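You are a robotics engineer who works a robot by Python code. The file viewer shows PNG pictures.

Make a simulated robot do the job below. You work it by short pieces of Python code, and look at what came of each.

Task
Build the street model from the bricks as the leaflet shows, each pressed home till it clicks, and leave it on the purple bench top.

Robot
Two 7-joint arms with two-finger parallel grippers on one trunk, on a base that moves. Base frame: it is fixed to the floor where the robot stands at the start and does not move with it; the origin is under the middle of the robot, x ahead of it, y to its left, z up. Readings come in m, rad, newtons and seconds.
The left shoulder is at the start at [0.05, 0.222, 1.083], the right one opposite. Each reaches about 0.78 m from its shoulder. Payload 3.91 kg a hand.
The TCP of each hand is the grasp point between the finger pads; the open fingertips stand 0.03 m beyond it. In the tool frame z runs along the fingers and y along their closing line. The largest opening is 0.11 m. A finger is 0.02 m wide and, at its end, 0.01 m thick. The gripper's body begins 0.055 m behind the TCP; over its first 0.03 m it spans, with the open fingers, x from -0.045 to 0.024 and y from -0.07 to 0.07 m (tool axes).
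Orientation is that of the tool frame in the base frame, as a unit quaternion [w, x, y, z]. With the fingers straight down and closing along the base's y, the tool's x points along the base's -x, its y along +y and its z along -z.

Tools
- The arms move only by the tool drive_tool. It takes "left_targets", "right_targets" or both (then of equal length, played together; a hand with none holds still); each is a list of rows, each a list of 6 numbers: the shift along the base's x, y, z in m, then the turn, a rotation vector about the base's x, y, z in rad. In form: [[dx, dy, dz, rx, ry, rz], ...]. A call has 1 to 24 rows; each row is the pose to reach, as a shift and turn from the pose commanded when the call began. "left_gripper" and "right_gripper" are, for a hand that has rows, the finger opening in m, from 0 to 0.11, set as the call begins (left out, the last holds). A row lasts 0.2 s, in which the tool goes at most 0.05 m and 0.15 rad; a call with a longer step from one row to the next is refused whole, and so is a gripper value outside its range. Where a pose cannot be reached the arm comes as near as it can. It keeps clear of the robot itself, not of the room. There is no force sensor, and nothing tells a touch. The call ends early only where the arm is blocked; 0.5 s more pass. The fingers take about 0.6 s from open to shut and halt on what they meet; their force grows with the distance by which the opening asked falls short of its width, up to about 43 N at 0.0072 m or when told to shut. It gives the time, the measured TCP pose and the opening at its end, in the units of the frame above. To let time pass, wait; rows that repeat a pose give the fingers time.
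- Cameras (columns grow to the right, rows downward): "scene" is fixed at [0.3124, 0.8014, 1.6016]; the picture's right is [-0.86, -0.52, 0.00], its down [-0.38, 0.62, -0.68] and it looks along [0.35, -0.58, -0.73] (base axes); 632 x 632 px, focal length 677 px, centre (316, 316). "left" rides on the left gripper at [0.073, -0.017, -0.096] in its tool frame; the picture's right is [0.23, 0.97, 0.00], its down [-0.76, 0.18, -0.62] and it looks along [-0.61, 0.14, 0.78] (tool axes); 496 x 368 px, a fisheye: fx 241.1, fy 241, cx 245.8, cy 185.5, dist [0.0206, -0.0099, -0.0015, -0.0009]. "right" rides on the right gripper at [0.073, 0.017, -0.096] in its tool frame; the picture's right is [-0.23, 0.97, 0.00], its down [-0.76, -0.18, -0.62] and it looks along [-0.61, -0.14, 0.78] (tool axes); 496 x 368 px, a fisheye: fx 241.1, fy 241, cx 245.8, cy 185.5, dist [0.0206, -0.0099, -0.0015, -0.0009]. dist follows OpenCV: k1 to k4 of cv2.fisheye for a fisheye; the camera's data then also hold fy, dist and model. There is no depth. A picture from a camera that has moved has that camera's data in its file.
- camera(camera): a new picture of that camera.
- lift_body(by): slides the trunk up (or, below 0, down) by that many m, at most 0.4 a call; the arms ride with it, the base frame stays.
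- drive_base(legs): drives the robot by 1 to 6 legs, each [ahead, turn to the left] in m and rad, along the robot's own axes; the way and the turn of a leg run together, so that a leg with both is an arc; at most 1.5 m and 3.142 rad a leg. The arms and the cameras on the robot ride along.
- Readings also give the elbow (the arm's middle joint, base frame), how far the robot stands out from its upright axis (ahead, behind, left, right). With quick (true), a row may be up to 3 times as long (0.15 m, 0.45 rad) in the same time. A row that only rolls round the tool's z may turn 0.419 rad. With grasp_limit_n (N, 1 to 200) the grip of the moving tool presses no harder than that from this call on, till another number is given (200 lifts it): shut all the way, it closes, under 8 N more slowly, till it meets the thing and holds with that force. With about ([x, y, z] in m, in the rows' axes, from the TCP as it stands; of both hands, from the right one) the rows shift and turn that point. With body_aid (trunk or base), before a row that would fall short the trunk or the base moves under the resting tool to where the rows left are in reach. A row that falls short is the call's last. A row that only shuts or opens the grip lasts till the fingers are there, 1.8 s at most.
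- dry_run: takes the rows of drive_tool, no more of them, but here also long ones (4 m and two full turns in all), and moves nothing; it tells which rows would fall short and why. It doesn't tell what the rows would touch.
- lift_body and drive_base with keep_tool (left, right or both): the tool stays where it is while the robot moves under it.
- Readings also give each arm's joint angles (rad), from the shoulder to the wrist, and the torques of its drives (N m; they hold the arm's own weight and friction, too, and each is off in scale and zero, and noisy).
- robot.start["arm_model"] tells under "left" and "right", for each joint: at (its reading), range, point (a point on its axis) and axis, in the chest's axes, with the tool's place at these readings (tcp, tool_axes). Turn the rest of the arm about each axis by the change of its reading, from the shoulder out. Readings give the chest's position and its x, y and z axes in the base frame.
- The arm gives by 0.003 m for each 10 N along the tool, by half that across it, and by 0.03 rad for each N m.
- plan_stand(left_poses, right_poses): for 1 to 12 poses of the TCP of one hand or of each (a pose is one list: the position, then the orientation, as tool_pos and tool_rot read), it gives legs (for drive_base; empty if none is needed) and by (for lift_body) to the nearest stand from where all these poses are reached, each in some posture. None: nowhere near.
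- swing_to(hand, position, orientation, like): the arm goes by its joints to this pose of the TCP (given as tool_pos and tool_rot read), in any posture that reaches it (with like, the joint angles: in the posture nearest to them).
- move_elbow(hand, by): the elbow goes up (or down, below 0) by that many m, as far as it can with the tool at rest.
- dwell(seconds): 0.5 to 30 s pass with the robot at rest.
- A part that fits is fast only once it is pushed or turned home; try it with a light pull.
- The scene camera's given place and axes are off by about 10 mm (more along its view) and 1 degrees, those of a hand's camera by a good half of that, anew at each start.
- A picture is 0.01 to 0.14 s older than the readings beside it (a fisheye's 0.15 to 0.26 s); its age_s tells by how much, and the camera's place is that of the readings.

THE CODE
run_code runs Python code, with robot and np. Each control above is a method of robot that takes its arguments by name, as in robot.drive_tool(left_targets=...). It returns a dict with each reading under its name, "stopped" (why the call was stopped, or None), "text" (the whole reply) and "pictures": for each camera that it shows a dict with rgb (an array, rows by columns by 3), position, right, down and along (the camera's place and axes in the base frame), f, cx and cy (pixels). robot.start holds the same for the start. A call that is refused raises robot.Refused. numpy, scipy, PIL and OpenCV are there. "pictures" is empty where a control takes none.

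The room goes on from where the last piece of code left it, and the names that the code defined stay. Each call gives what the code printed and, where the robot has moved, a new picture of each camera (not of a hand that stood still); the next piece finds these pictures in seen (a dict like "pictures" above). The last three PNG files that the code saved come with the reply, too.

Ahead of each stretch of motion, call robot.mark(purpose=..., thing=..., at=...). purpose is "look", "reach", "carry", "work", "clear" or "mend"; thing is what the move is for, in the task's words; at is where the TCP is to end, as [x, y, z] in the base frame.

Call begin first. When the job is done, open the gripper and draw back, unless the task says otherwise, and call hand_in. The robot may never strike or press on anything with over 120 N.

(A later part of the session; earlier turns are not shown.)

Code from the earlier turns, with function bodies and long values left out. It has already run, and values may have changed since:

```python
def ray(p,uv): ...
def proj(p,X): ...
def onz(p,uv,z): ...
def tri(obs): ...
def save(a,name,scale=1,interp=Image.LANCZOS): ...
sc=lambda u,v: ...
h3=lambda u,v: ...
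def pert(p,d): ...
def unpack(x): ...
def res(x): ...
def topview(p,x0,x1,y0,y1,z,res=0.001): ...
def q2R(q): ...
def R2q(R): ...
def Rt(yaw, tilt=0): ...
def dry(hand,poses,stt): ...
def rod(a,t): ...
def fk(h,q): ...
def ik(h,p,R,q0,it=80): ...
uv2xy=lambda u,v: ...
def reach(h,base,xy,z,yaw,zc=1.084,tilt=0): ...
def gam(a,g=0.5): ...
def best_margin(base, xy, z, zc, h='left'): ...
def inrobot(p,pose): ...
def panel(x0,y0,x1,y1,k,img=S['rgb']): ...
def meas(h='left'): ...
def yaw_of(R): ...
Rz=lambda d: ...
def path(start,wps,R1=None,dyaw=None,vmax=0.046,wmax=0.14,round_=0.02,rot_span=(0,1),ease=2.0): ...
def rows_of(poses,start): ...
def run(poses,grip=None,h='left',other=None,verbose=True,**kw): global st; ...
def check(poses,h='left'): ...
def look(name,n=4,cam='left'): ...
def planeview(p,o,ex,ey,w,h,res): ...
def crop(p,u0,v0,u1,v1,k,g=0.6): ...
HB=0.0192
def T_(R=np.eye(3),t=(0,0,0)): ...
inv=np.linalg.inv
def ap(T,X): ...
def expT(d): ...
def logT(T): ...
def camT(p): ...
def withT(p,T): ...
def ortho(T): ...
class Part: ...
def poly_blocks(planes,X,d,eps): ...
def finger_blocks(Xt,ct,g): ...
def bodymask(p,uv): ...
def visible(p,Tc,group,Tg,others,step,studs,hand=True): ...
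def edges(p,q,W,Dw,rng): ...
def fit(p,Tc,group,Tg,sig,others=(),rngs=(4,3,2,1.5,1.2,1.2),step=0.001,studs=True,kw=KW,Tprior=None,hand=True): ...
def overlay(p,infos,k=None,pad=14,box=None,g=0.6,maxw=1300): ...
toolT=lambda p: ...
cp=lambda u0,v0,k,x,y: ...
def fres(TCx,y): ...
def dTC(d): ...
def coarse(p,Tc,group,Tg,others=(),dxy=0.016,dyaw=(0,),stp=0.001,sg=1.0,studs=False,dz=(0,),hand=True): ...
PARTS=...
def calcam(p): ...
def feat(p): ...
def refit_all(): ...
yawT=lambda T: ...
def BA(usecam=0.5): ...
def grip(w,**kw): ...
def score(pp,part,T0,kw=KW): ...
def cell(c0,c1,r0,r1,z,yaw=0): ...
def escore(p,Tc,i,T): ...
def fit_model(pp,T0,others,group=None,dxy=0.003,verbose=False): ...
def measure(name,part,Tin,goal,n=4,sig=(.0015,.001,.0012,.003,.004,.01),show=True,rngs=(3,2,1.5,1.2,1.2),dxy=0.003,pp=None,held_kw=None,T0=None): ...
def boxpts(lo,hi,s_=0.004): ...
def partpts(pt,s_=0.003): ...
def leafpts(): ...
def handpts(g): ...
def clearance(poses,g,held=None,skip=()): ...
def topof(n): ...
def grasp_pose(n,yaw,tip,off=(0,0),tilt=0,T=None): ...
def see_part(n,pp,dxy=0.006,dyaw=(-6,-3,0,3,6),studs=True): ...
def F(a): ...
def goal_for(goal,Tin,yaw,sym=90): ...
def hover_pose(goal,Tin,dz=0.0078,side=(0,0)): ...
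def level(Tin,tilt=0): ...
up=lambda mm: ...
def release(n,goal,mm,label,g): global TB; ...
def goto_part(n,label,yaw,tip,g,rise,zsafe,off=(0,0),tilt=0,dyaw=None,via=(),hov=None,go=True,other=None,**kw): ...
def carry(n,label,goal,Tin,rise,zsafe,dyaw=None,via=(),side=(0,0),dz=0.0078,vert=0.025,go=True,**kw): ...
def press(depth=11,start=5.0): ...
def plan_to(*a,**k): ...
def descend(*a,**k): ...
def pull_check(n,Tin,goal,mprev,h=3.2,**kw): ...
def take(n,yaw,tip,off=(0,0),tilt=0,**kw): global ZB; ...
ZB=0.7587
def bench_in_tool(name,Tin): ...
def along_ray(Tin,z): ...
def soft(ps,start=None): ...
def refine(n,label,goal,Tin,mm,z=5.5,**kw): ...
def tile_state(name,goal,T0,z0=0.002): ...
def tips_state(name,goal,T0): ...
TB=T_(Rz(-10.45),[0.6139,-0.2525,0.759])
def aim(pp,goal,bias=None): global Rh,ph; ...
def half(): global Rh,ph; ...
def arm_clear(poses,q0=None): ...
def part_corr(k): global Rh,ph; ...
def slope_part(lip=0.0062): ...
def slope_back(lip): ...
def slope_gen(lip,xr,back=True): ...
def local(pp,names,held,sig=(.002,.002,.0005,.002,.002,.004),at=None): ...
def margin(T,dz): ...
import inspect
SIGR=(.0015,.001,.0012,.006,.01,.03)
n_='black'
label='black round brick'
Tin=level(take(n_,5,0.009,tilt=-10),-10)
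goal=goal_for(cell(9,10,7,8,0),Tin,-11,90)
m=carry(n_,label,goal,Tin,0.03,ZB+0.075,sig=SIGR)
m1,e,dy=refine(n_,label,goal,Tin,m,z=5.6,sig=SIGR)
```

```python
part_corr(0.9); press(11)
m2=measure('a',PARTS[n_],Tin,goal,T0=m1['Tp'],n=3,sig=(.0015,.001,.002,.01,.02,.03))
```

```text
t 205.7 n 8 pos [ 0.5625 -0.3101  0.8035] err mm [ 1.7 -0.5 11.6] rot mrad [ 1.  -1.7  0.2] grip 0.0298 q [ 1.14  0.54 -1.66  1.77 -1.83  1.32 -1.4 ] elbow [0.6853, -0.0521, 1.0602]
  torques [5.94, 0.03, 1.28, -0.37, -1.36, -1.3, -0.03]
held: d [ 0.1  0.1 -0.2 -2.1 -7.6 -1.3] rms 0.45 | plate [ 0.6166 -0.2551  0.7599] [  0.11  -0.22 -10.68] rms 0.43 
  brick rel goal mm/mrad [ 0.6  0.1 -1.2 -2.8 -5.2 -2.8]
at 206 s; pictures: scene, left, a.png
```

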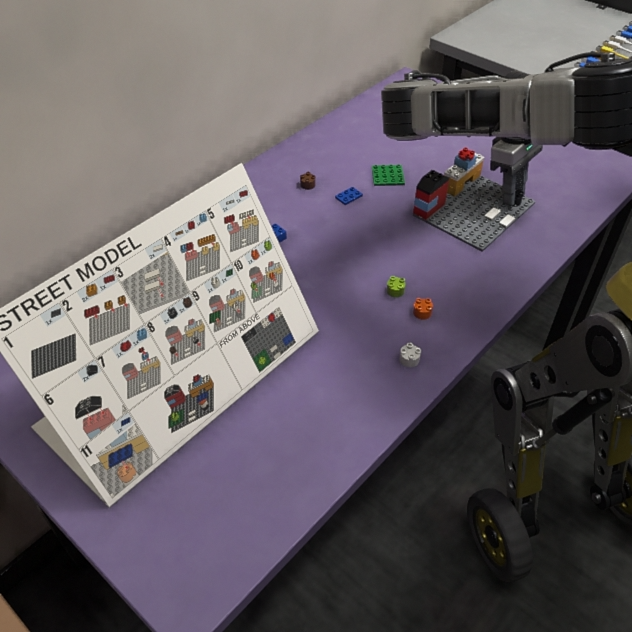

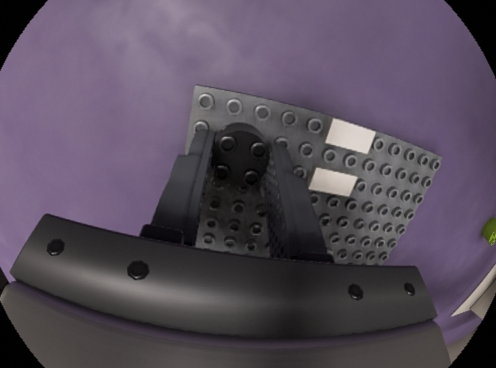

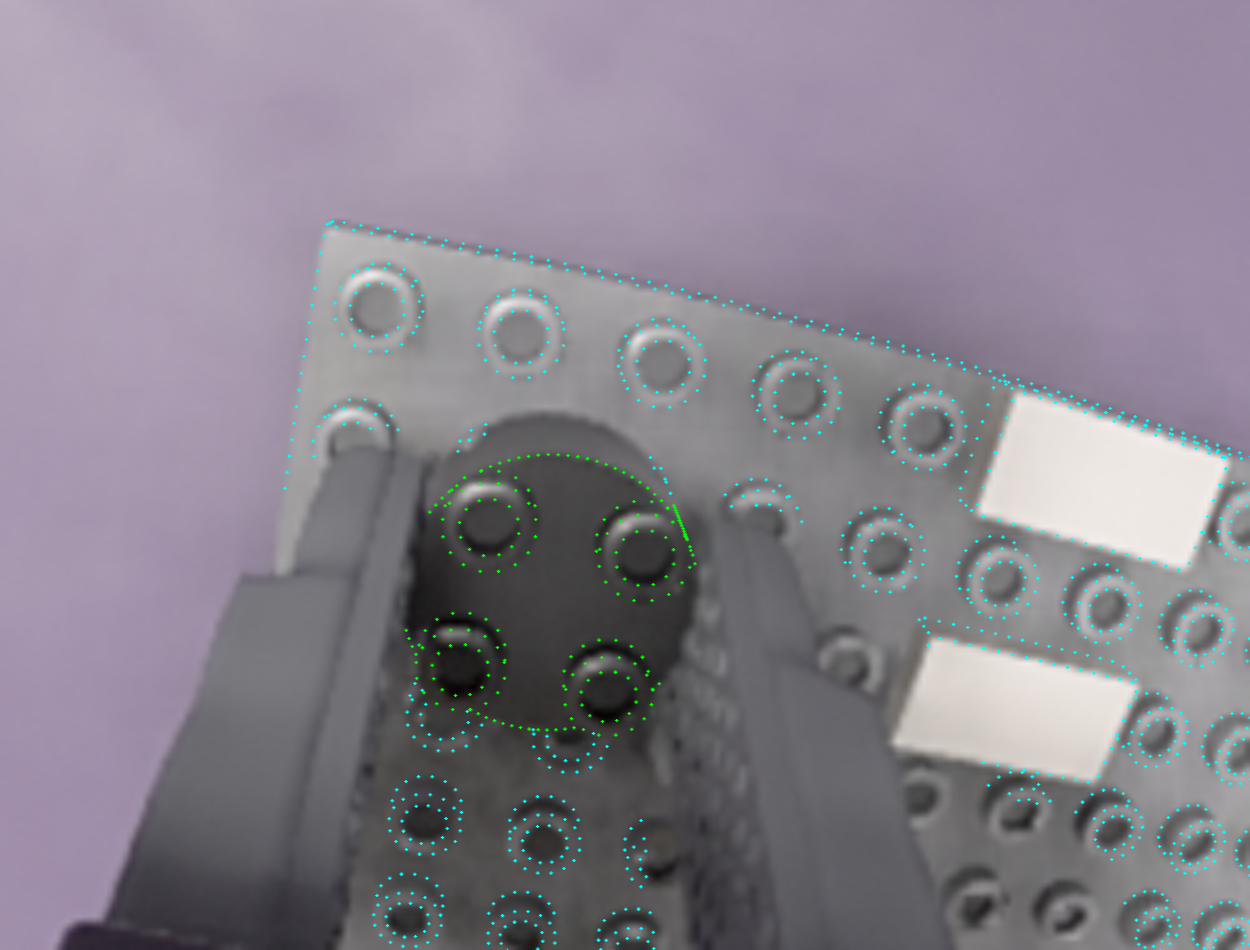

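```python
SIGP=(.0015,.001,.002,.01,.02,.03)
ok,m3=pull_check(n_,Tin,goal,m2,h=4.0,sig=SIGP)
print('tool over plate',[(inv(mm_['Tp'])@toolT(mm_))[:3,3].round(4) for mm_ in (m2,m3)])
if ok:
    release(n_,goal,m3,label,0.052)
    for yw in (-18,72):
        goto_part('brown','brown round brick',yw,0.008,0.052,0.03,0,via=[(0.63,-0.28,ZB+0.15),(0.74,-0.235,ZB+0.15),(0.915,-0.165,ZB+0.09)],go=False)
```

```text
t 206.8 n 4 pos [ 0.5624 -0.3095  0.8073] err mm [1.6 0.1 0.4] rot mrad [1.4 2.5 0. ] grip 0.0297 q [ 1.15  0.55 -1.65  1.79 -1.82  1.33 -1.39] elbow [0.6878, -0.0507, 1.0618]
held: d [-0.1  0.3 -0.2  1.5 -2.2  0.9] rms 0.45 | plate [ 0.6163 -0.2549  0.7621] [ -0.48   0.66 -10.85] rms 0.42 
  brick rel goal mm/mrad [  0.5   0.4  -1.   10.9 -11.    2.3]
  gap change in the pull 0.18 mm, hand rose 3.8
tool over plate [array([-0.0428, -0.064 ,  0.0439]), array([-0.0432, -0.0642,  0.0442])]
t 207.5 n 1 pos [ 0.5615 -0.3102  0.803 ] err mm [ 0.7 -0.6 -0.1] rot mrad [ 2.8 -3.9  0. ] grip 0.0297 q [ 1.14  0.54 -1.66  1.78 -1.83  1.33 -1.39] elbow [0.6879, -0.0541, 1.0595]
t 208.0 n 1 pos [ 0.5614 -0.3102  0.8031] err mm [ 0.6 -0.6 -0. ] rot mrad [ 2.8 -3.9  0. ] grip 0.0518 q [ 1.14  0.54 -1.66  1.78 -1.83  1.33 -1.39] elbow [0.6879, -0.0541, 1.0595]
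16 every row is in reach | 0:on:black 10, 12:brown 18, 13:brown 16, 14:brown 16, 15:brown 16, 16:brown 10
16 every row is in reach | 0:on:black 10, 12:brown 18, 13:brown 16, 14:brown 16, 15:brown 16, 16:brown 10
at 208 s; pictures: scene, left
```

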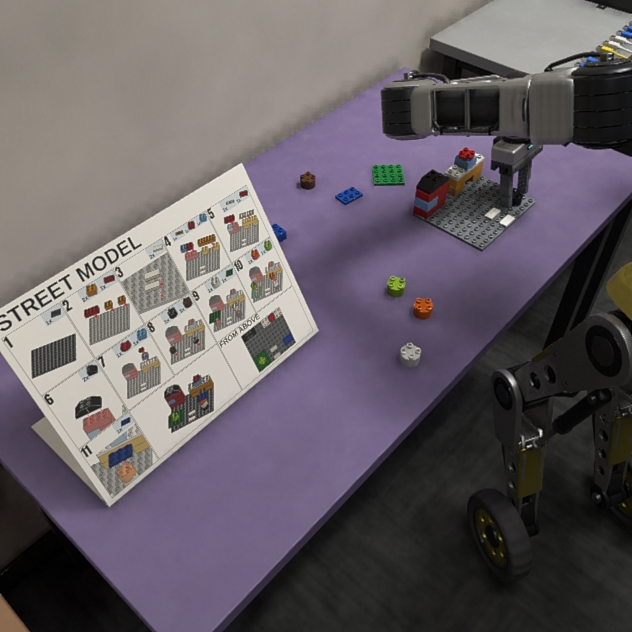

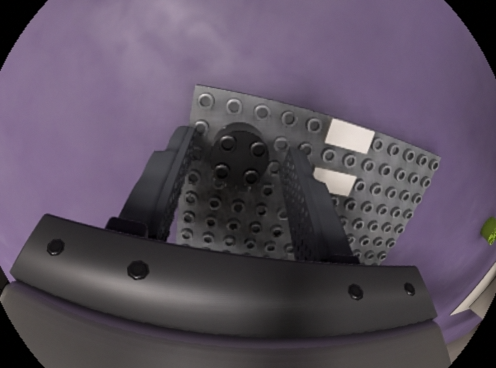

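```python
pp=goto_part('brown','brown round brick',-18,0.008,0.052,0.035,0,via=[(0.62,-0.285,ZB+0.152),(0.74,-0.235,ZB+0.152),(0.915,-0.165,ZB+0.09)])
```

```text
16 every row is in reach | 0:on:black 10, 12:brown 18, 13:brown 16, 14:brown 16, 15:brown 16, 16:brown 10
t 211.3 n 16 pos [ 0.9431 -0.1551  0.8237] err mm [1.6 0.1 0.3] rot mrad [2.9 5.6 1.7] grip 0.0518 q [ 1.24  0.7  -1.5   0.64 -1.61  1.29 -2.85] elbow [0.705, -0.0141, 1.097]
brown [ 0.941  -0.1537  0.7571] yaw 72.2 rms 0.41 moved mm [-0.4  1.5 -0.3]
at 211 s; pictures: scene, left, a.png
```

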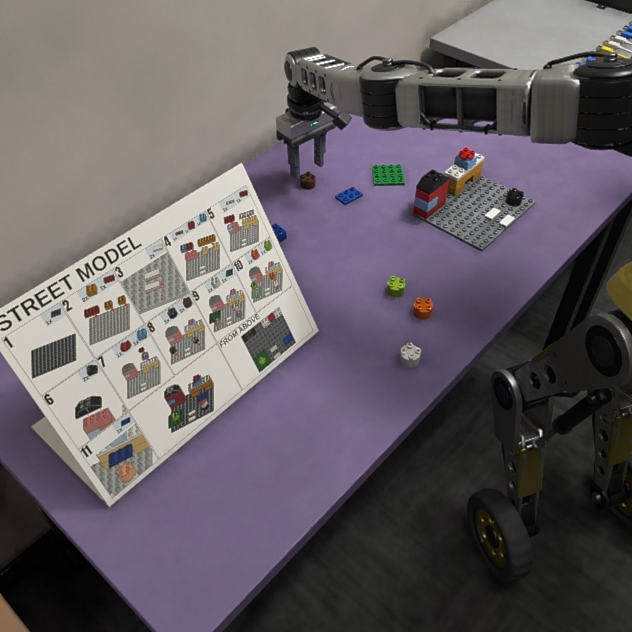

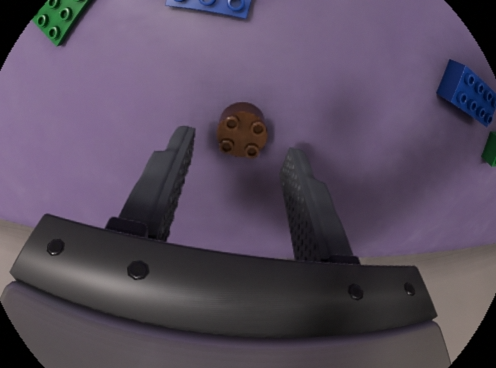

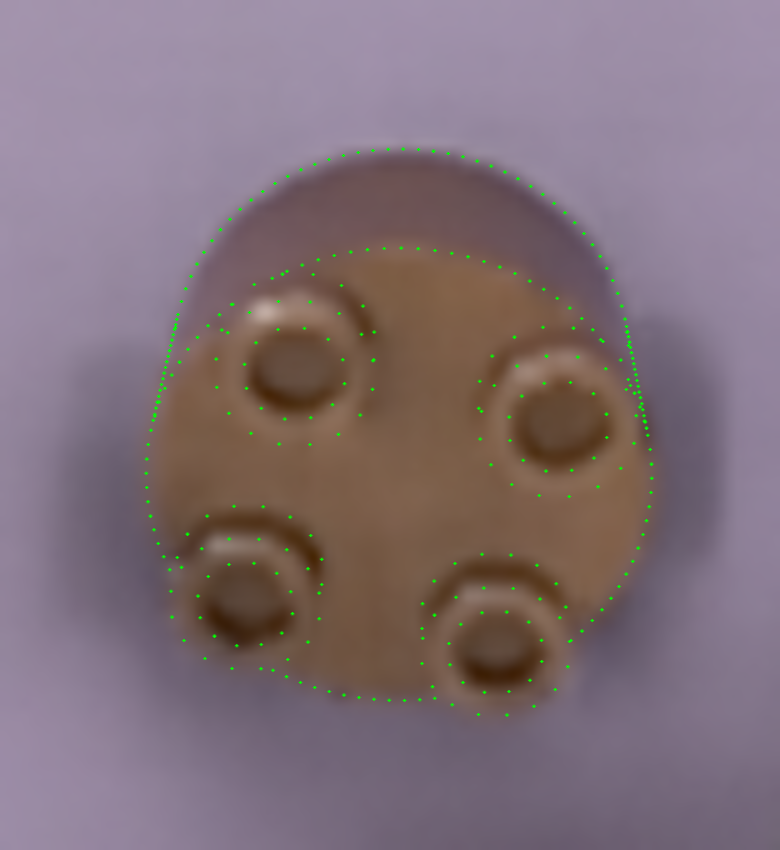

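```python
n_='brown'; label='brown round brick'
Tin=level(take(n_,-18,0.0085),0)
print(Tin.round(4))
goal=goal_for(cell(1,2,7,8,0),Tin,-11,90)
via=[(0.77,-0.166,ZB+0.155),(0.60,-0.18,ZB+0.155)]
carry(n_,label,goal,Tin,0.03,0,via=via,go=False)
via=[(0.78,-0.125,ZB+0.11),(0.66,-0.11,ZB+0.11),(0.595,-0.15,ZB+0.095)]
carry(n_,label,goal,Tin,0.03,0,via=via,go=False)
```

```text
t 212.7 n 5 pos [ 0.9394 -0.1538  0.7956] err mm [-0.   0.   0.3] rot mrad [2.3 1.7 3.8] grip 0.0518 q [ 1.19  0.66 -1.5   0.56 -1.6   1.23 -2.88] elbow [0.6992, -0.0221, 1.0793]
t 213.7 n 1 pos [ 0.9409 -0.1537  0.7955] err mm [1.5 0.1 0.2] rot mrad [2.6 3.7 3.8] grip 0.0299 q [ 1.19  0.65 -1.5   0.55 -1.6   1.23 -2.88] elbow [0.6994, -0.0203, 1.0803]
open: in tool [ 0.6  0.8 37.1] ideal [ 0.  -0.  38.5] z 0.7585 rms 0.45
shut: in tool [-0.2  0.2 36.9] d [ 0.2 -0.8  0.2 -2.1 -1.   0.4] rms 0.36
[[-3.60e-03  1.00e+00  0.00e+00 -2.00e-04]
 [ 1.00e+00  3.60e-03  0.00e+00  2.00e-04]
 [ 0.00e+00  0.00e+00 -1.00e+00  3.69e-02]
 [ 0.00e+00  0.00e+00  0.00e+00  1.00e+00]]
16 every row is in reach yaw -11 | 11:on:base 19, 12:on:base 6, 13:on:base 4, 14:on:base 3, 15:on:base 3
15 every row is in reach yaw -11 | 10:on:base 20, 11:on:base 6, 12:on:base 4, 13:on:base 3, 14:on:base 3
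at 214 s; pictures: scene, left, grasp.png
```

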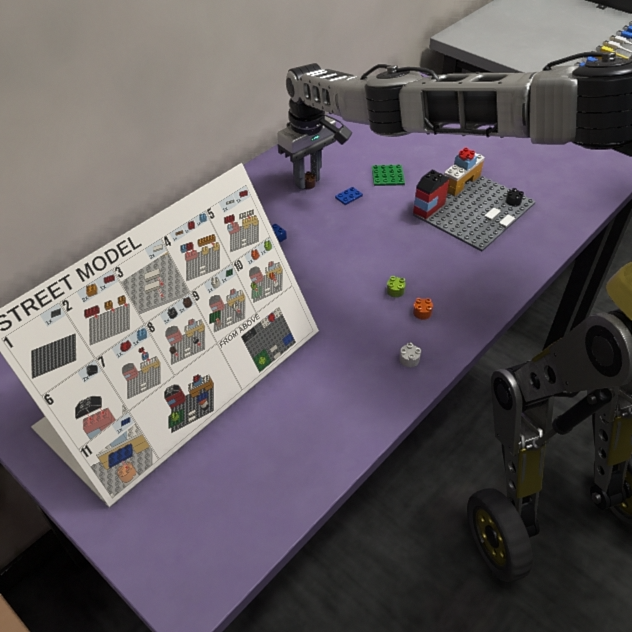

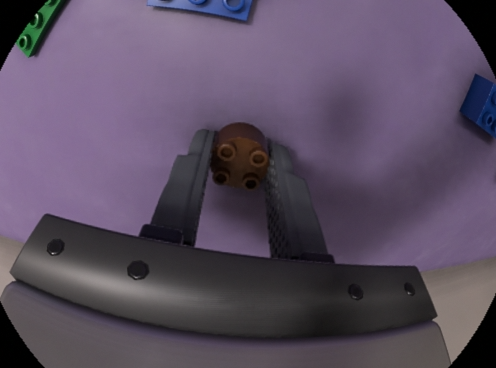

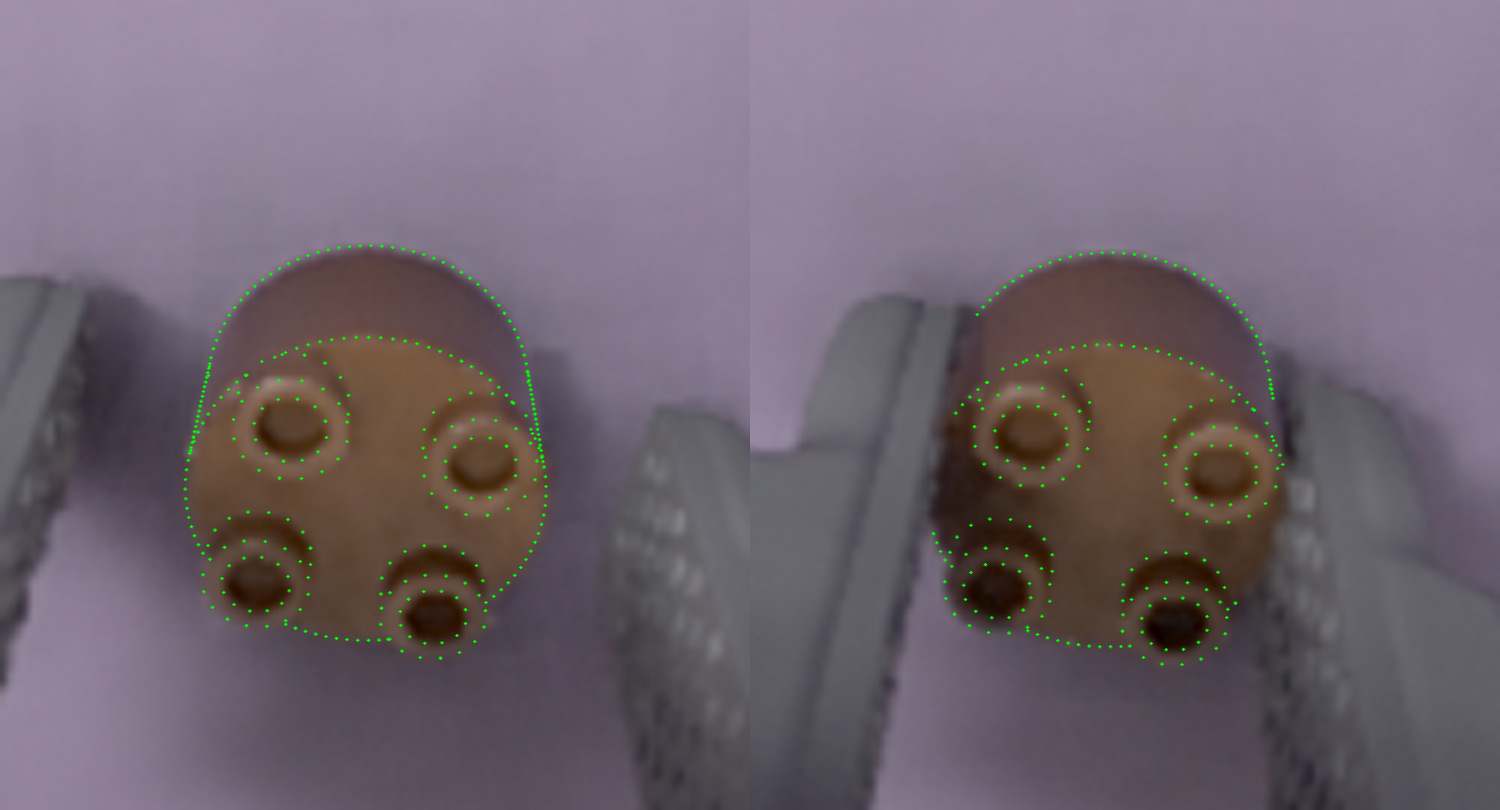

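```python
via=[(0.77,-0.166,ZB+0.155),(0.60,-0.18,ZB+0.155)]
m=carry(n_,label,goal,Tin,0.03,0,via=via,sig=SIGR)
```

```text
16 every row is in reach yaw -11 | 11:on:base 19, 12:on:base 6, 13:on:base 4, 14:on:base 3, 15:on:base 3
t 217.0 n 16 pos [ 0.5815 -0.1833  0.8107] err mm [ 0.5 -0.2  0.6] rot mrad [ 1.6 -4.2 -2.4] grip 0.0299 q [ 1.08  0.96 -1.73  2.22 -2.15  1.32 -1.3 ] elbow [0.6935, 0.0689, 1.0839]
held: d [ 0.1  0.1  0.1 -0.9 -2.5  6.7] rms 0.45 | plate [ 0.6163 -0.2547  0.7593] [ -0.05  -0.19 -10.87] rms 0.37 
  brick rel goal mm/mrad [-0.2 -0.6  8.5 -1.3 -5.7  4.6]
  off (plate axes) mm [ 0.41 -0.04  8.46] yaw corr -0.27
at 217 s; pictures: scene, left, a.png
```

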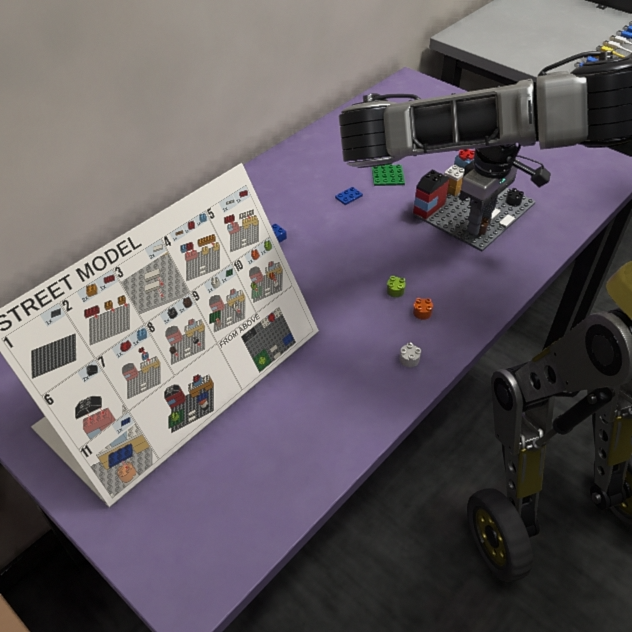

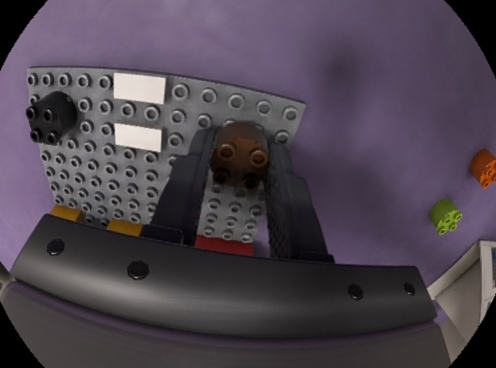

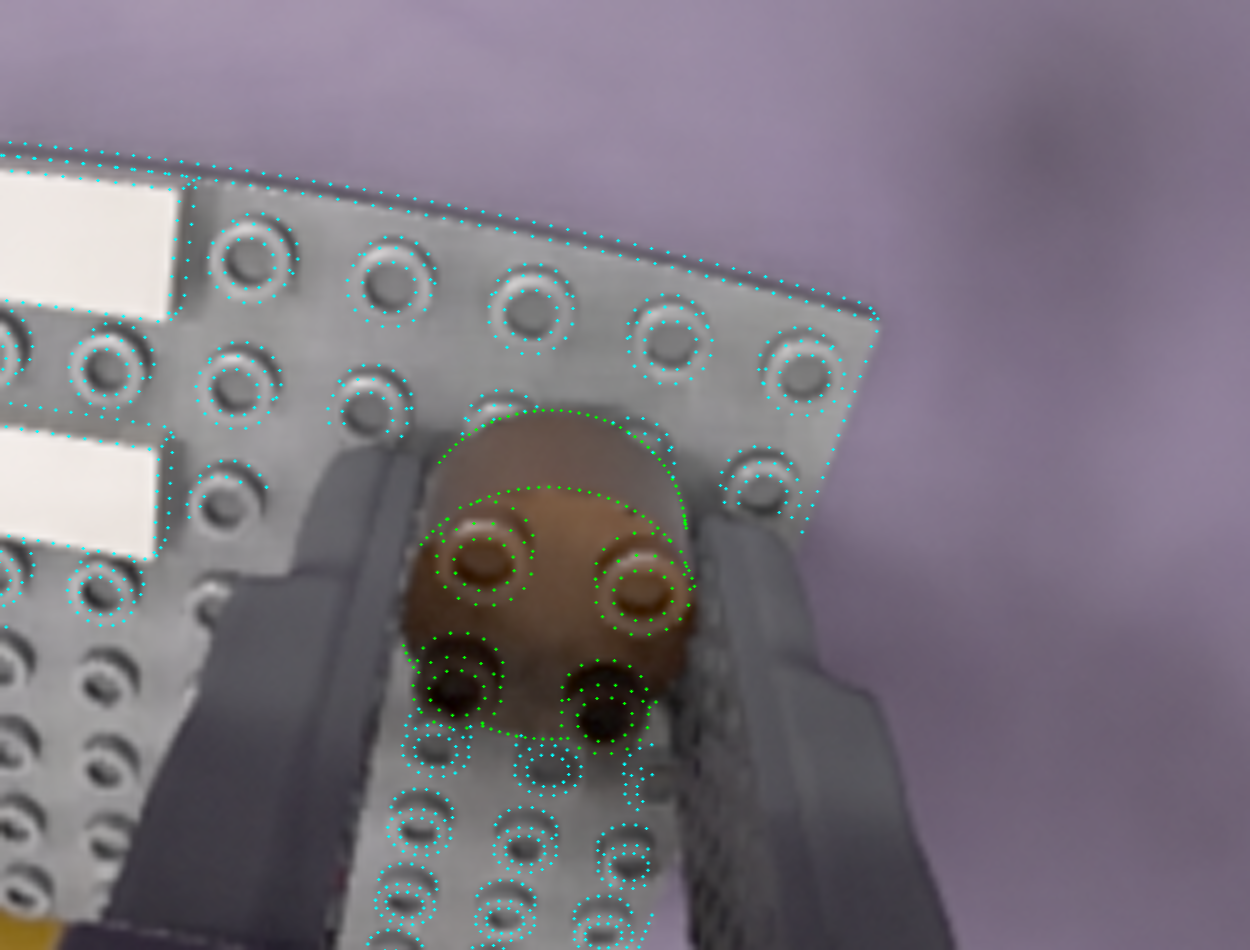

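```python
part_corr(0.5)
m1,e,dy=refine(n_,label,goal,Tin,m,z=5.5,sig=SIGR)
if abs(e[0]-0.2)<0.6 and abs(e[1])<0.6 and abs(dy)<1:
    part_corr(0.6); press(11)
    m2=measure('a',PARTS[n_],Tin,goal,T0=m1['Tp'],n=3,sig=SIGP)
```

```text
t 217.7 n 3 pos [ 0.5814 -0.1823  0.8079] err mm [0.6 0.8 0.8] rot mrad [ 1.6 -4.2 -0.1] grip 0.0299 q [ 1.08  0.96 -1.73  2.22 -2.16  1.31 -1.29] elbow [0.689, 0.0694, 1.0816]
held: d [ 0.1  0.1  0.  -0.  -3.3  7.4] rms 0.42 | plate [ 0.6163 -0.2546  0.7593] [ -0.07  -0.11 -10.89] rms 0.37 
  brick rel goal mm/mrad [ 0.7 -0.3  5.5 -2.  -6.9  5.7]
  off (plate axes) mm [0.09 0.87 5.5 ] yaw corr -0.33
at 218 s; pictures: scene, a.png
```

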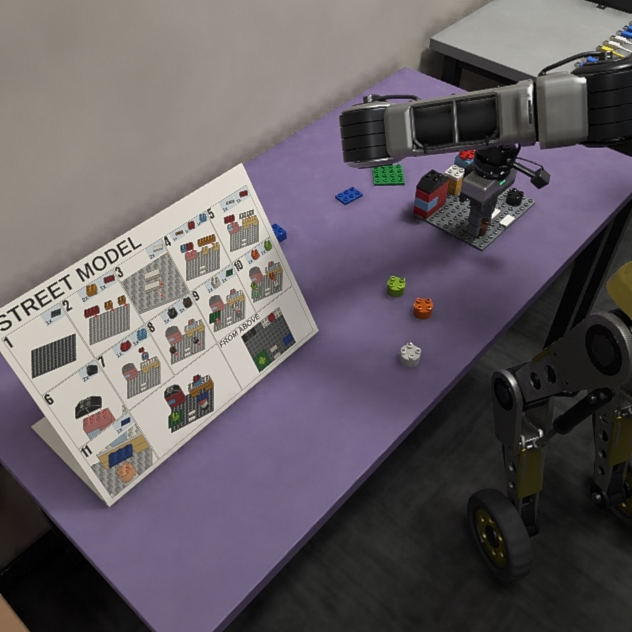

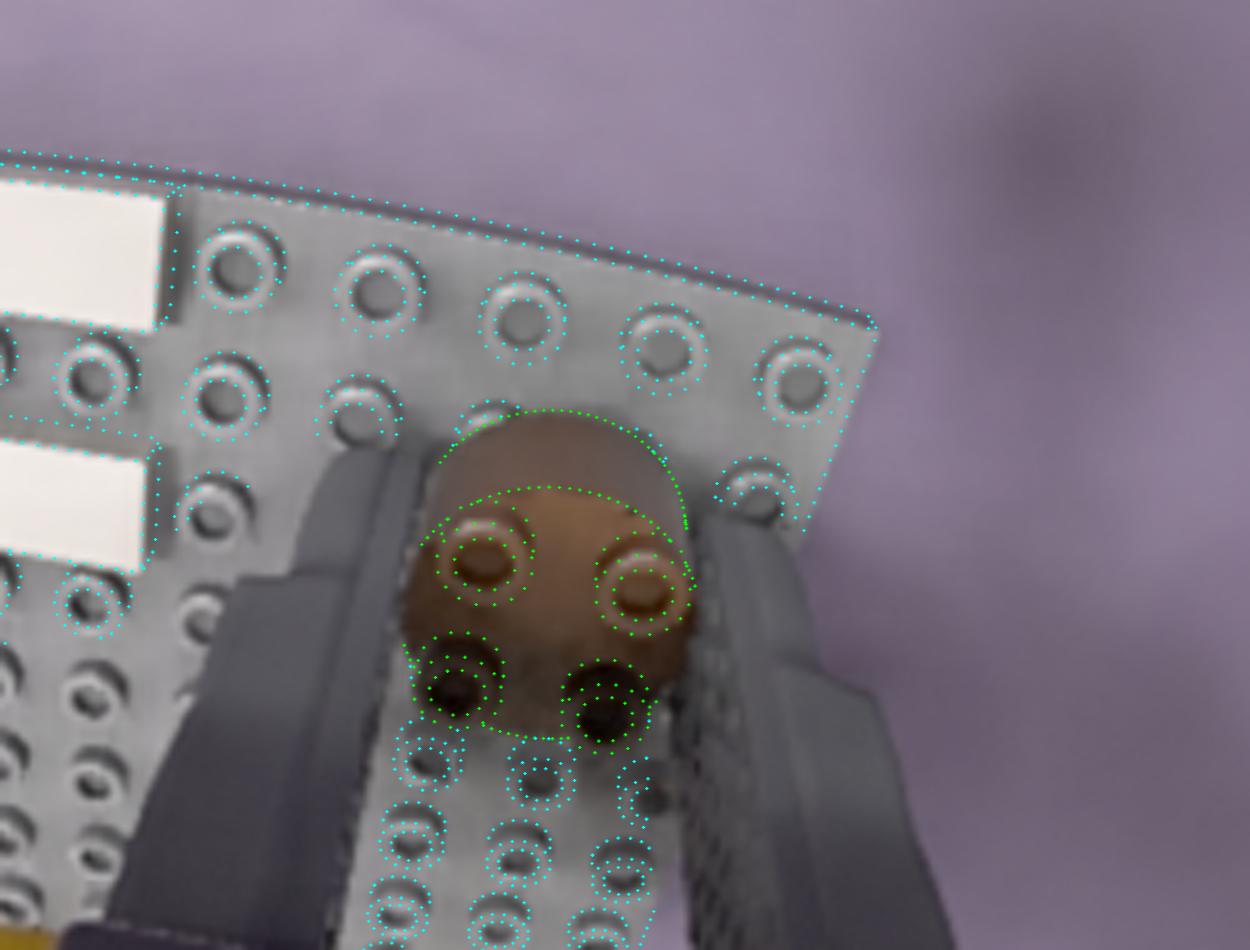

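```python
part_corr(0.9); press(11)
m2=measure('a',PARTS[n_],Tin,goal,T0=m1['Tp'],n=3,sig=SIGP)
```

```text
t 219.4 n 8 pos [ 0.5817 -0.1836  0.8017] err mm [ 1.1  0.2 11.1] rot mrad [ 1.6 -4.2  5. ] grip 0.0299 q [ 1.06  0.95 -1.74  2.2  -2.17  1.3  -1.3 ] elbow [0.6849, 0.0705, 1.0808]
  torques [1.68, 1.26, -0.63, 0.17, -0.05, -0.86, -0.01]
held: d [ 0.2 -0.3 -0.4 -1.9 -6.3  7.1] rms 0.49 | plate [ 0.6168 -0.2554  0.7593] [ -0.12  -0.07 -10.78] rms 0.38 
  brick rel goal mm/mrad [  0.5  -0.7  -1.1  -4.5 -10.6   3.3]
at 219 s; pictures: scene, left, a.png
```

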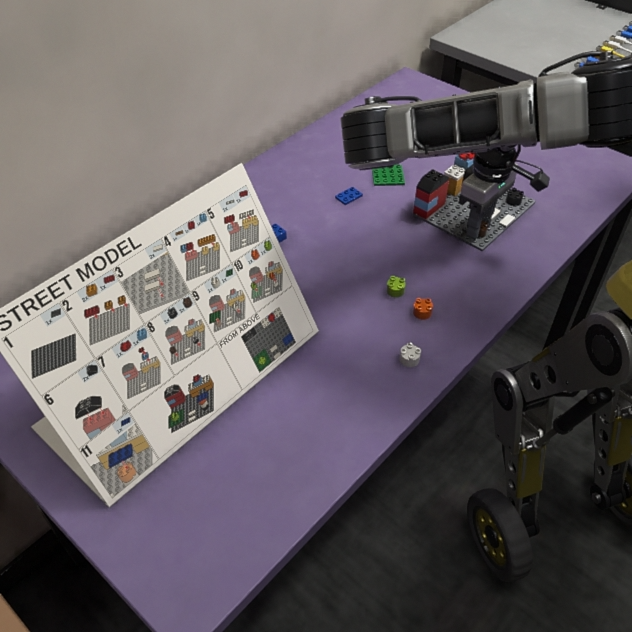

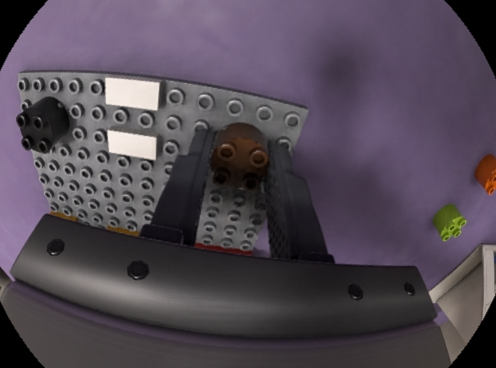

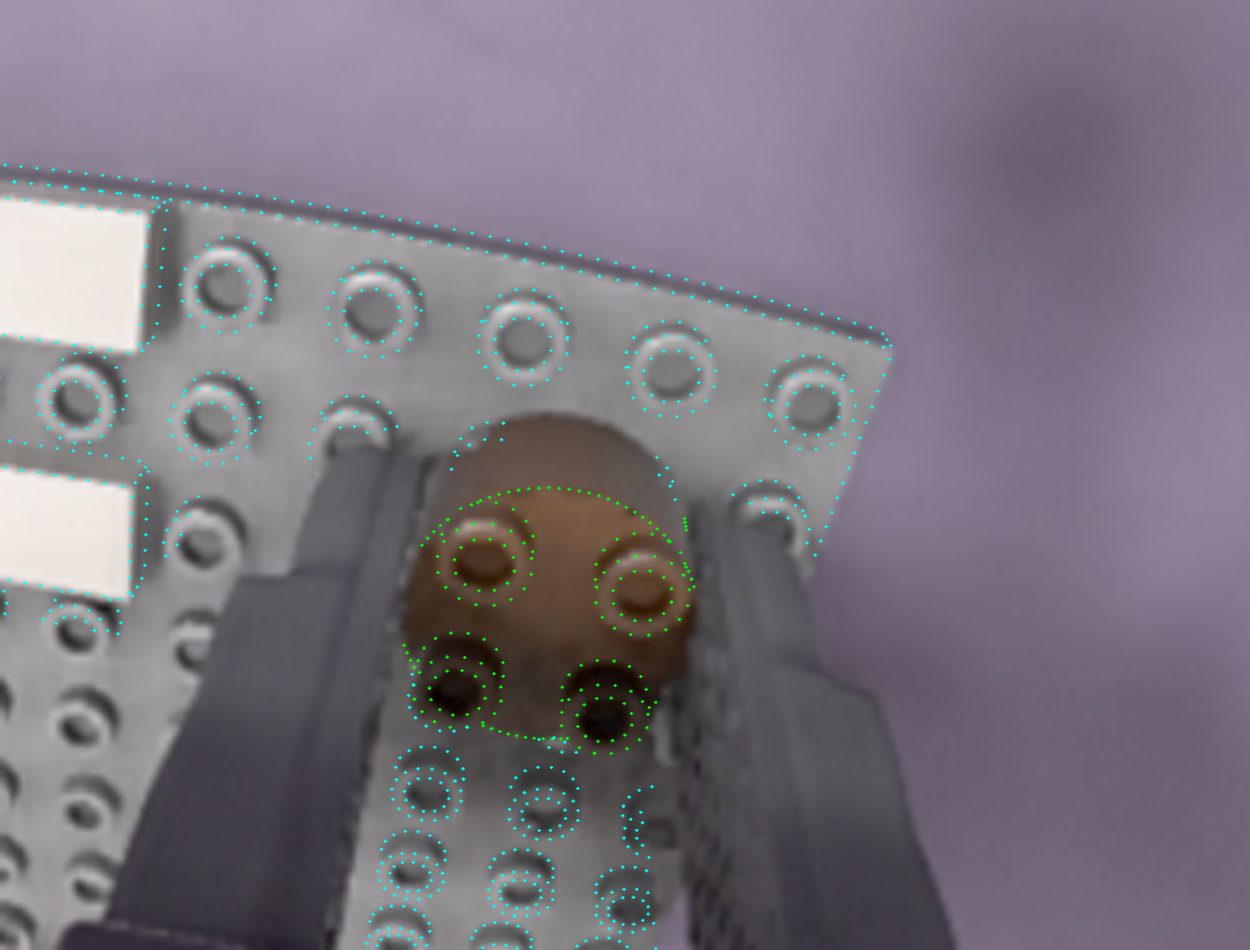

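```python
ok,m3=pull_check(n_,Tin,goal,m2,h=4.0,sig=SIGP)
print('tool over plate',[(inv(mm_['Tp'])@toolT(mm_))[:3,3].round(4) for mm_ in (m2,m3)])
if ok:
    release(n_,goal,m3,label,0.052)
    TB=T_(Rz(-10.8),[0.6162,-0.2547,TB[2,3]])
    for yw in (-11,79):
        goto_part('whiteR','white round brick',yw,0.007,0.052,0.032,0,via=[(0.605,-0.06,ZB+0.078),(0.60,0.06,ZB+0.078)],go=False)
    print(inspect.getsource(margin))
```

```text
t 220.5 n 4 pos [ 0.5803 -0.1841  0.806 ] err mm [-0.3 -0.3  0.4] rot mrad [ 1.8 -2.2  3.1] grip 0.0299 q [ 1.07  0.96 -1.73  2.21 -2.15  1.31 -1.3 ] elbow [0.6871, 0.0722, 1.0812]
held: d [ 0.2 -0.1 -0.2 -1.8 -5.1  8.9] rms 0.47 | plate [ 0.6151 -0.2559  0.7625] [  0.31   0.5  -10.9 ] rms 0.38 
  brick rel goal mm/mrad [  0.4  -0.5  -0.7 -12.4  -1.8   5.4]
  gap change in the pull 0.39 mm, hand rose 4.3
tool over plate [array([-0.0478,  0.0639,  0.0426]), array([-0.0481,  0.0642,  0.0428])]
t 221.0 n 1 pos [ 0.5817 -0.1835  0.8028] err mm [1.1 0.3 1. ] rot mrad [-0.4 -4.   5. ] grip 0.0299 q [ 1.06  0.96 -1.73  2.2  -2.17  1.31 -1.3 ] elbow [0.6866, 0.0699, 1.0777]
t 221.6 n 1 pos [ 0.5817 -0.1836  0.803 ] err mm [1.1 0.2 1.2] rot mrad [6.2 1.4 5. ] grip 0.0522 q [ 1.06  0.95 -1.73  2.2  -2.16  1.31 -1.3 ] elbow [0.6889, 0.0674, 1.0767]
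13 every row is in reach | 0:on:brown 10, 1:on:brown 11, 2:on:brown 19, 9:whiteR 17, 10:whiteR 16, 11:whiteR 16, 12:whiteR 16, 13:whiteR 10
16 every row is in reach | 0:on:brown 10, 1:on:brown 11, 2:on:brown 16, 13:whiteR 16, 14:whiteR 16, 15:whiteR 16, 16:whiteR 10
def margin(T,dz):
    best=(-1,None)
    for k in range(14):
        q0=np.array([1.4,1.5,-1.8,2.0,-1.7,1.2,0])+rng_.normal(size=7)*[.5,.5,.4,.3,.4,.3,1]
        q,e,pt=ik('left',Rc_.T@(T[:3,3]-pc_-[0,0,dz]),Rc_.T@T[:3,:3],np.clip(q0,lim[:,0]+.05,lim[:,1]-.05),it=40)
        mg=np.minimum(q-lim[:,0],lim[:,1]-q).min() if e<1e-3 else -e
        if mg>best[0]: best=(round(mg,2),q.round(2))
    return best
at 222 s; pictures: scene, left
```

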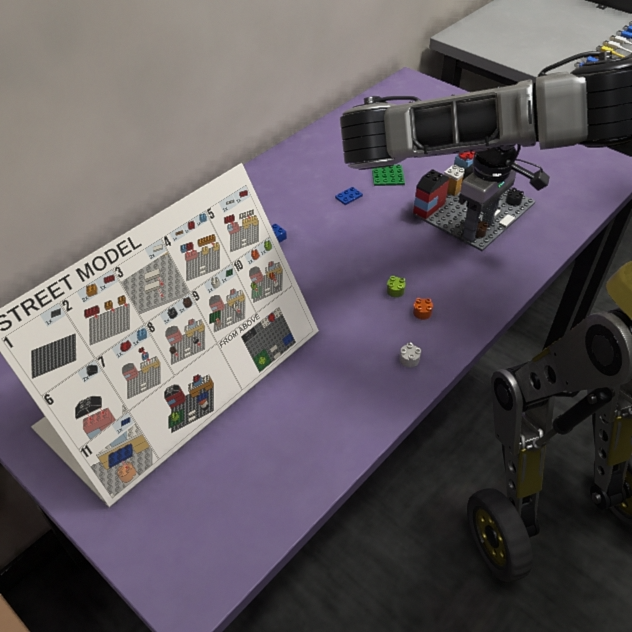

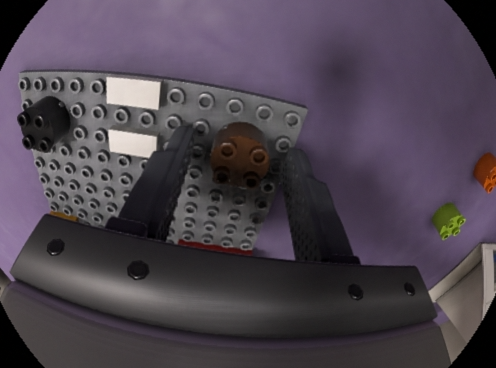

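```python
pp=goto_part('whiteR','white round brick',-11,0.007,0.052,0.042,0,via=[(0.605,-0.08,ZB+0.086),(0.60,0.06,ZB+0.078)])
```

```text
14 every row is in reach | 0:on:brown 9, 1:on:brown 15, 10:whiteR 17, 11:whiteR 16, 12:whiteR 16, 13:whiteR 16, 14:whiteR 10
t 224.5 n 14 pos [0.5592 0.1549 0.8255] err mm [0.9 0.5 2.1] rot mrad [4.2 1.6 7.3] grip 0.0522 q [ 0.88  2.19 -2.07  2.33 -2.19  0.55 -2.27] elbow [0.4751, 0.2735, 1.2641]
whiteR [0.5587 0.1538 0.7591] yaw 78.0 rms 0.40 moved mm [ 0.3 -0.6  1.7]
at 225 s; pictures: scene, left, a.png
```

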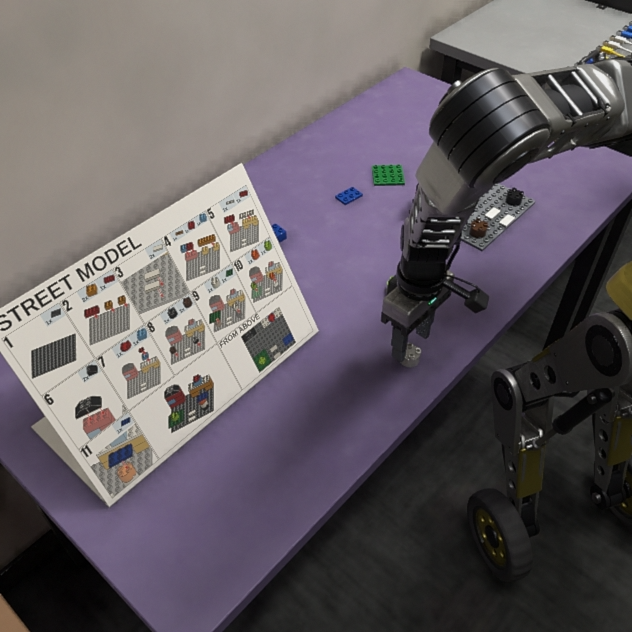

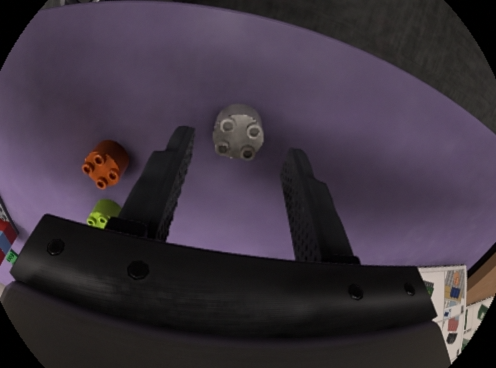

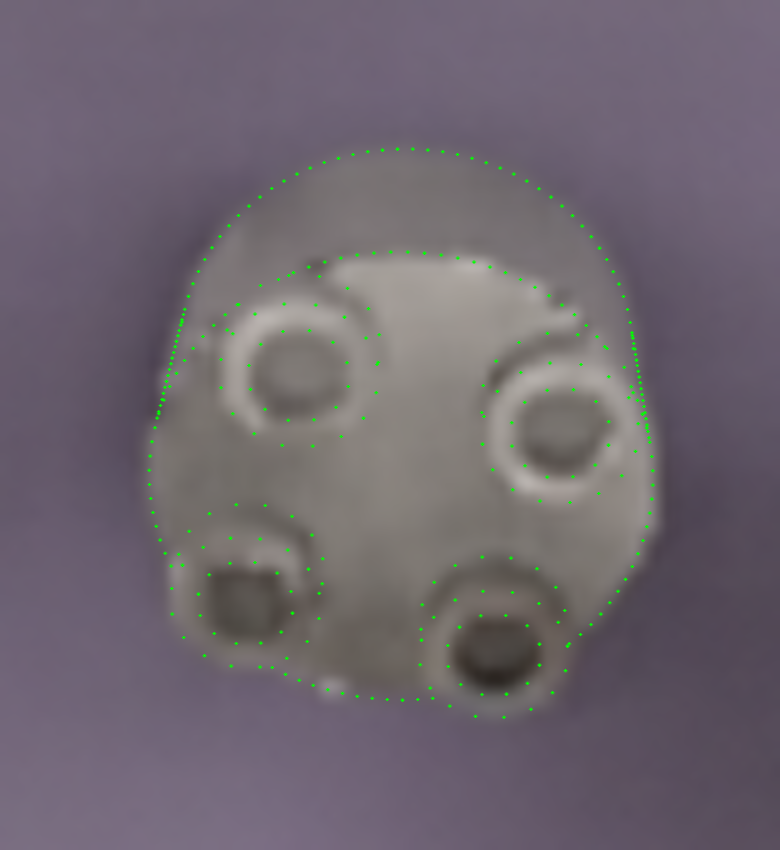

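```python
n_='whiteR'; label='white round brick'
Tin=level(take(n_,-11,0.006),0)
print(Tin.round(4))
goal=goal_for(cell(9,10,7,8,HB),Tin,-11,90)
via=[(0.60,0.06,ZB+0.085),(0.60,-0.07,ZB+0.088),(0.575,-0.22,ZB+0.1)]
carry(n_,label,goal,Tin,0.03,0,via=via,go=False)
```

```text
t 225.6 n 5 pos [0.5589 0.1532 0.7938] err mm [ 1.1 -0.1  0.8] rot mrad [-0.2 -2.  -2. ] grip 0.0522 q [ 0.96  2.09 -2.2   2.26 -2.32  0.52 -2.18] elbow [0.493, 0.2701, 1.2367]
t 226.2 n 1 pos [0.5581 0.1541 0.7949] err mm [0.3 0.8 1.9] rot mrad [-0.2 -2.   0. ] grip 0.0301 q [ 0.96  2.09 -2.2   2.26 -2.32  0.52 -2.17] elbow [0.4943, 0.2747, 1.2401]
open: in tool [ 0.4  0.1 35.9] ideal [ 0. -0. 36.] z 0.7579 rms 0.38
shut: in tool [-0.1  0.3 35.3] d [ 0.3 -0.5  0.6 -2.9 -0.4  0.2] rms 0.45
[[ 5.30e-03  1.00e+00  0.00e+00 -1.00e-04]
 [ 1.00e+00 -5.30e-03  0.00e+00  3.00e-04]
 [ 0.00e+00  0.00e+00 -1.00e+00  3.53e-02]
 [ 0.00e+00  0.00e+00  0.00e+00  1.00e+00]]
16 every row is in reach yaw -11 | 12:on:black 6, 13:on:black 4, 14:on:black 3, 15:on:black 3
at 226 s; pictures: scene, left, grasp.png
```

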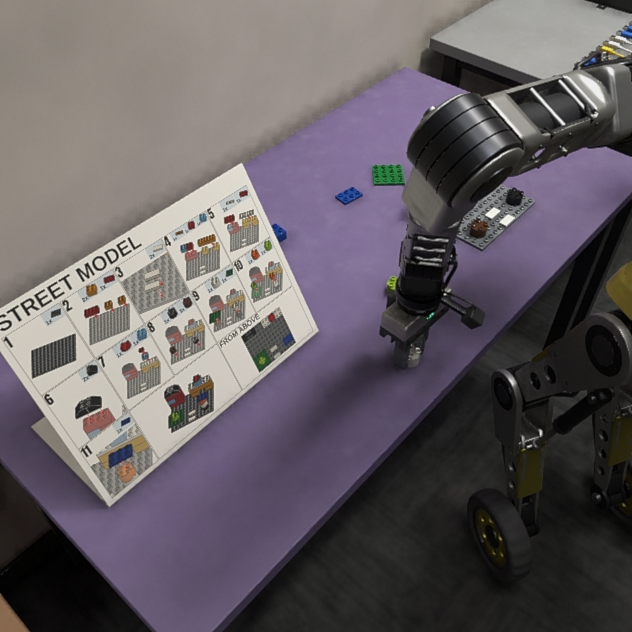

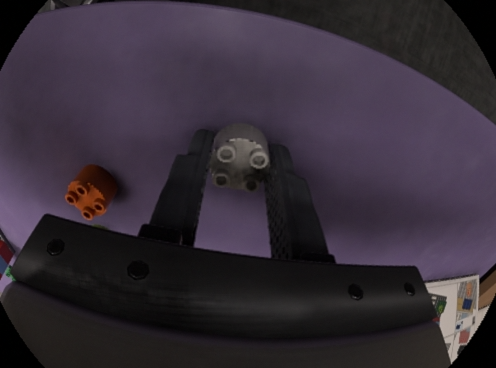

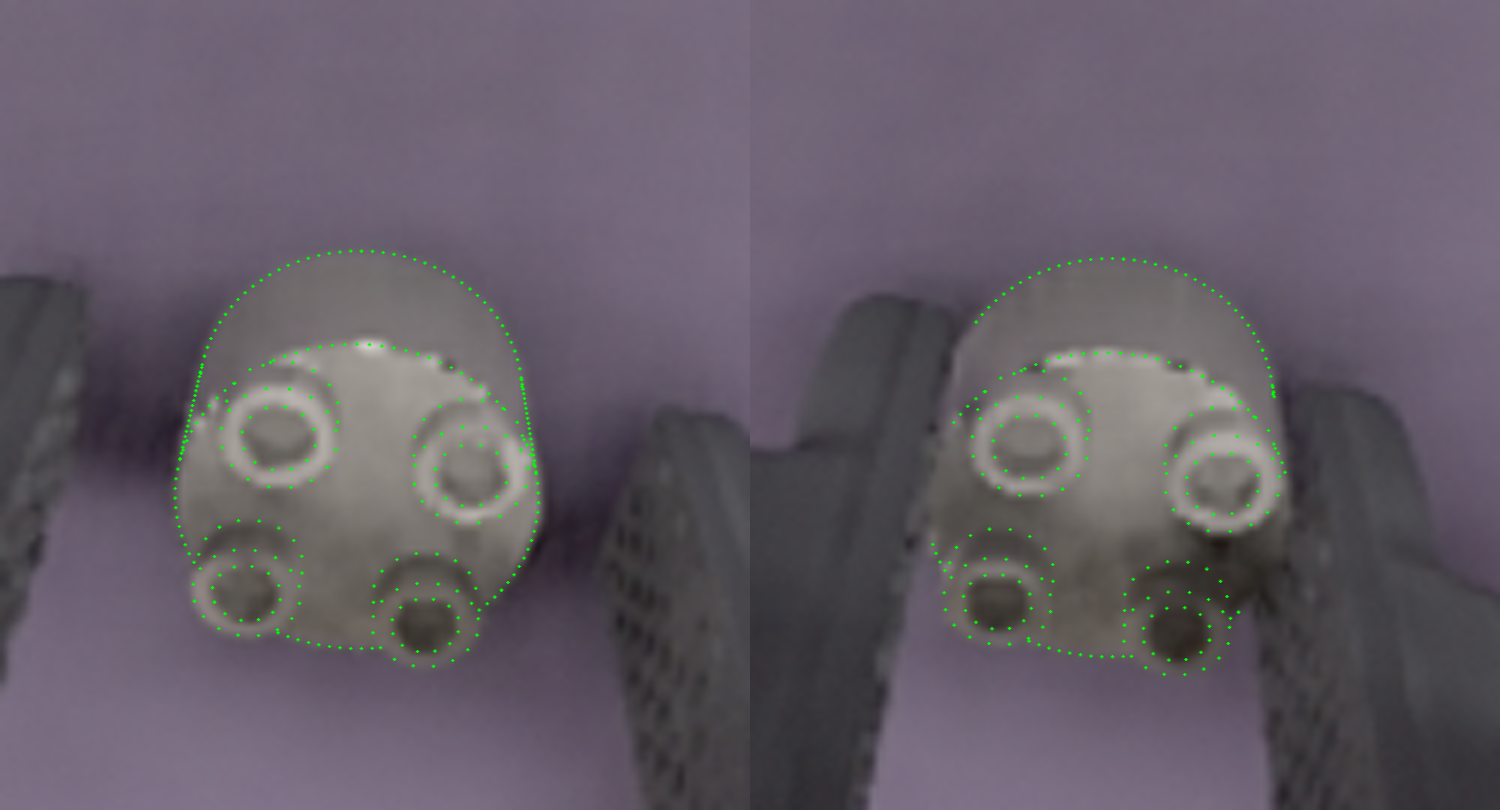

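```python
m=carry(n_,label,goal,Tin,0.03,0,via=via,sig=SIGR)
q=local(m,['black'],PARTS[n_],at=goal); aim(q,goal); aim(m,goal)
```

```text
16 every row is in reach yaw -11 | 12:on:black 6, 13:on:black 4, 14:on:black 3, 15:on:black 3
t 229.5 n 16 pos [ 0.5567 -0.3094  0.8284] err mm [-0.2 -0.6  0.7] rot mrad [-4.   0.4  3.4] grip 0.0306 q [ 1.17  0.53 -1.65  1.93 -2.    1.43 -1.21] elbow [0.6905, -0.0581, 1.0657]
held: d [-0.1  0.2  0.3 -3.3 -2.1  6.2] rms 0.35 | plate [ 0.616  -0.2554  0.7591] [  0.02  -0.03 -10.81] rms 0.39 
  brick rel goal mm/mrad [-0.1  0.2  8.7 -3.2  2.2  9.8]
  off (plate axes) mm [-0.39  0.01  8.73] yaw corr -0.56
  local shift mm/mrad [ 0.18  0.02 -0.21  0.5  -0.67  0.03] rms 0.47
  off (plate axes) mm [-0.57 -0.01  8.94] yaw corr -0.56
  off (plate axes) mm [-0.39  0.01  8.73] yaw corr -0.56
at 230 s; pictures: scene, left, a.png
```

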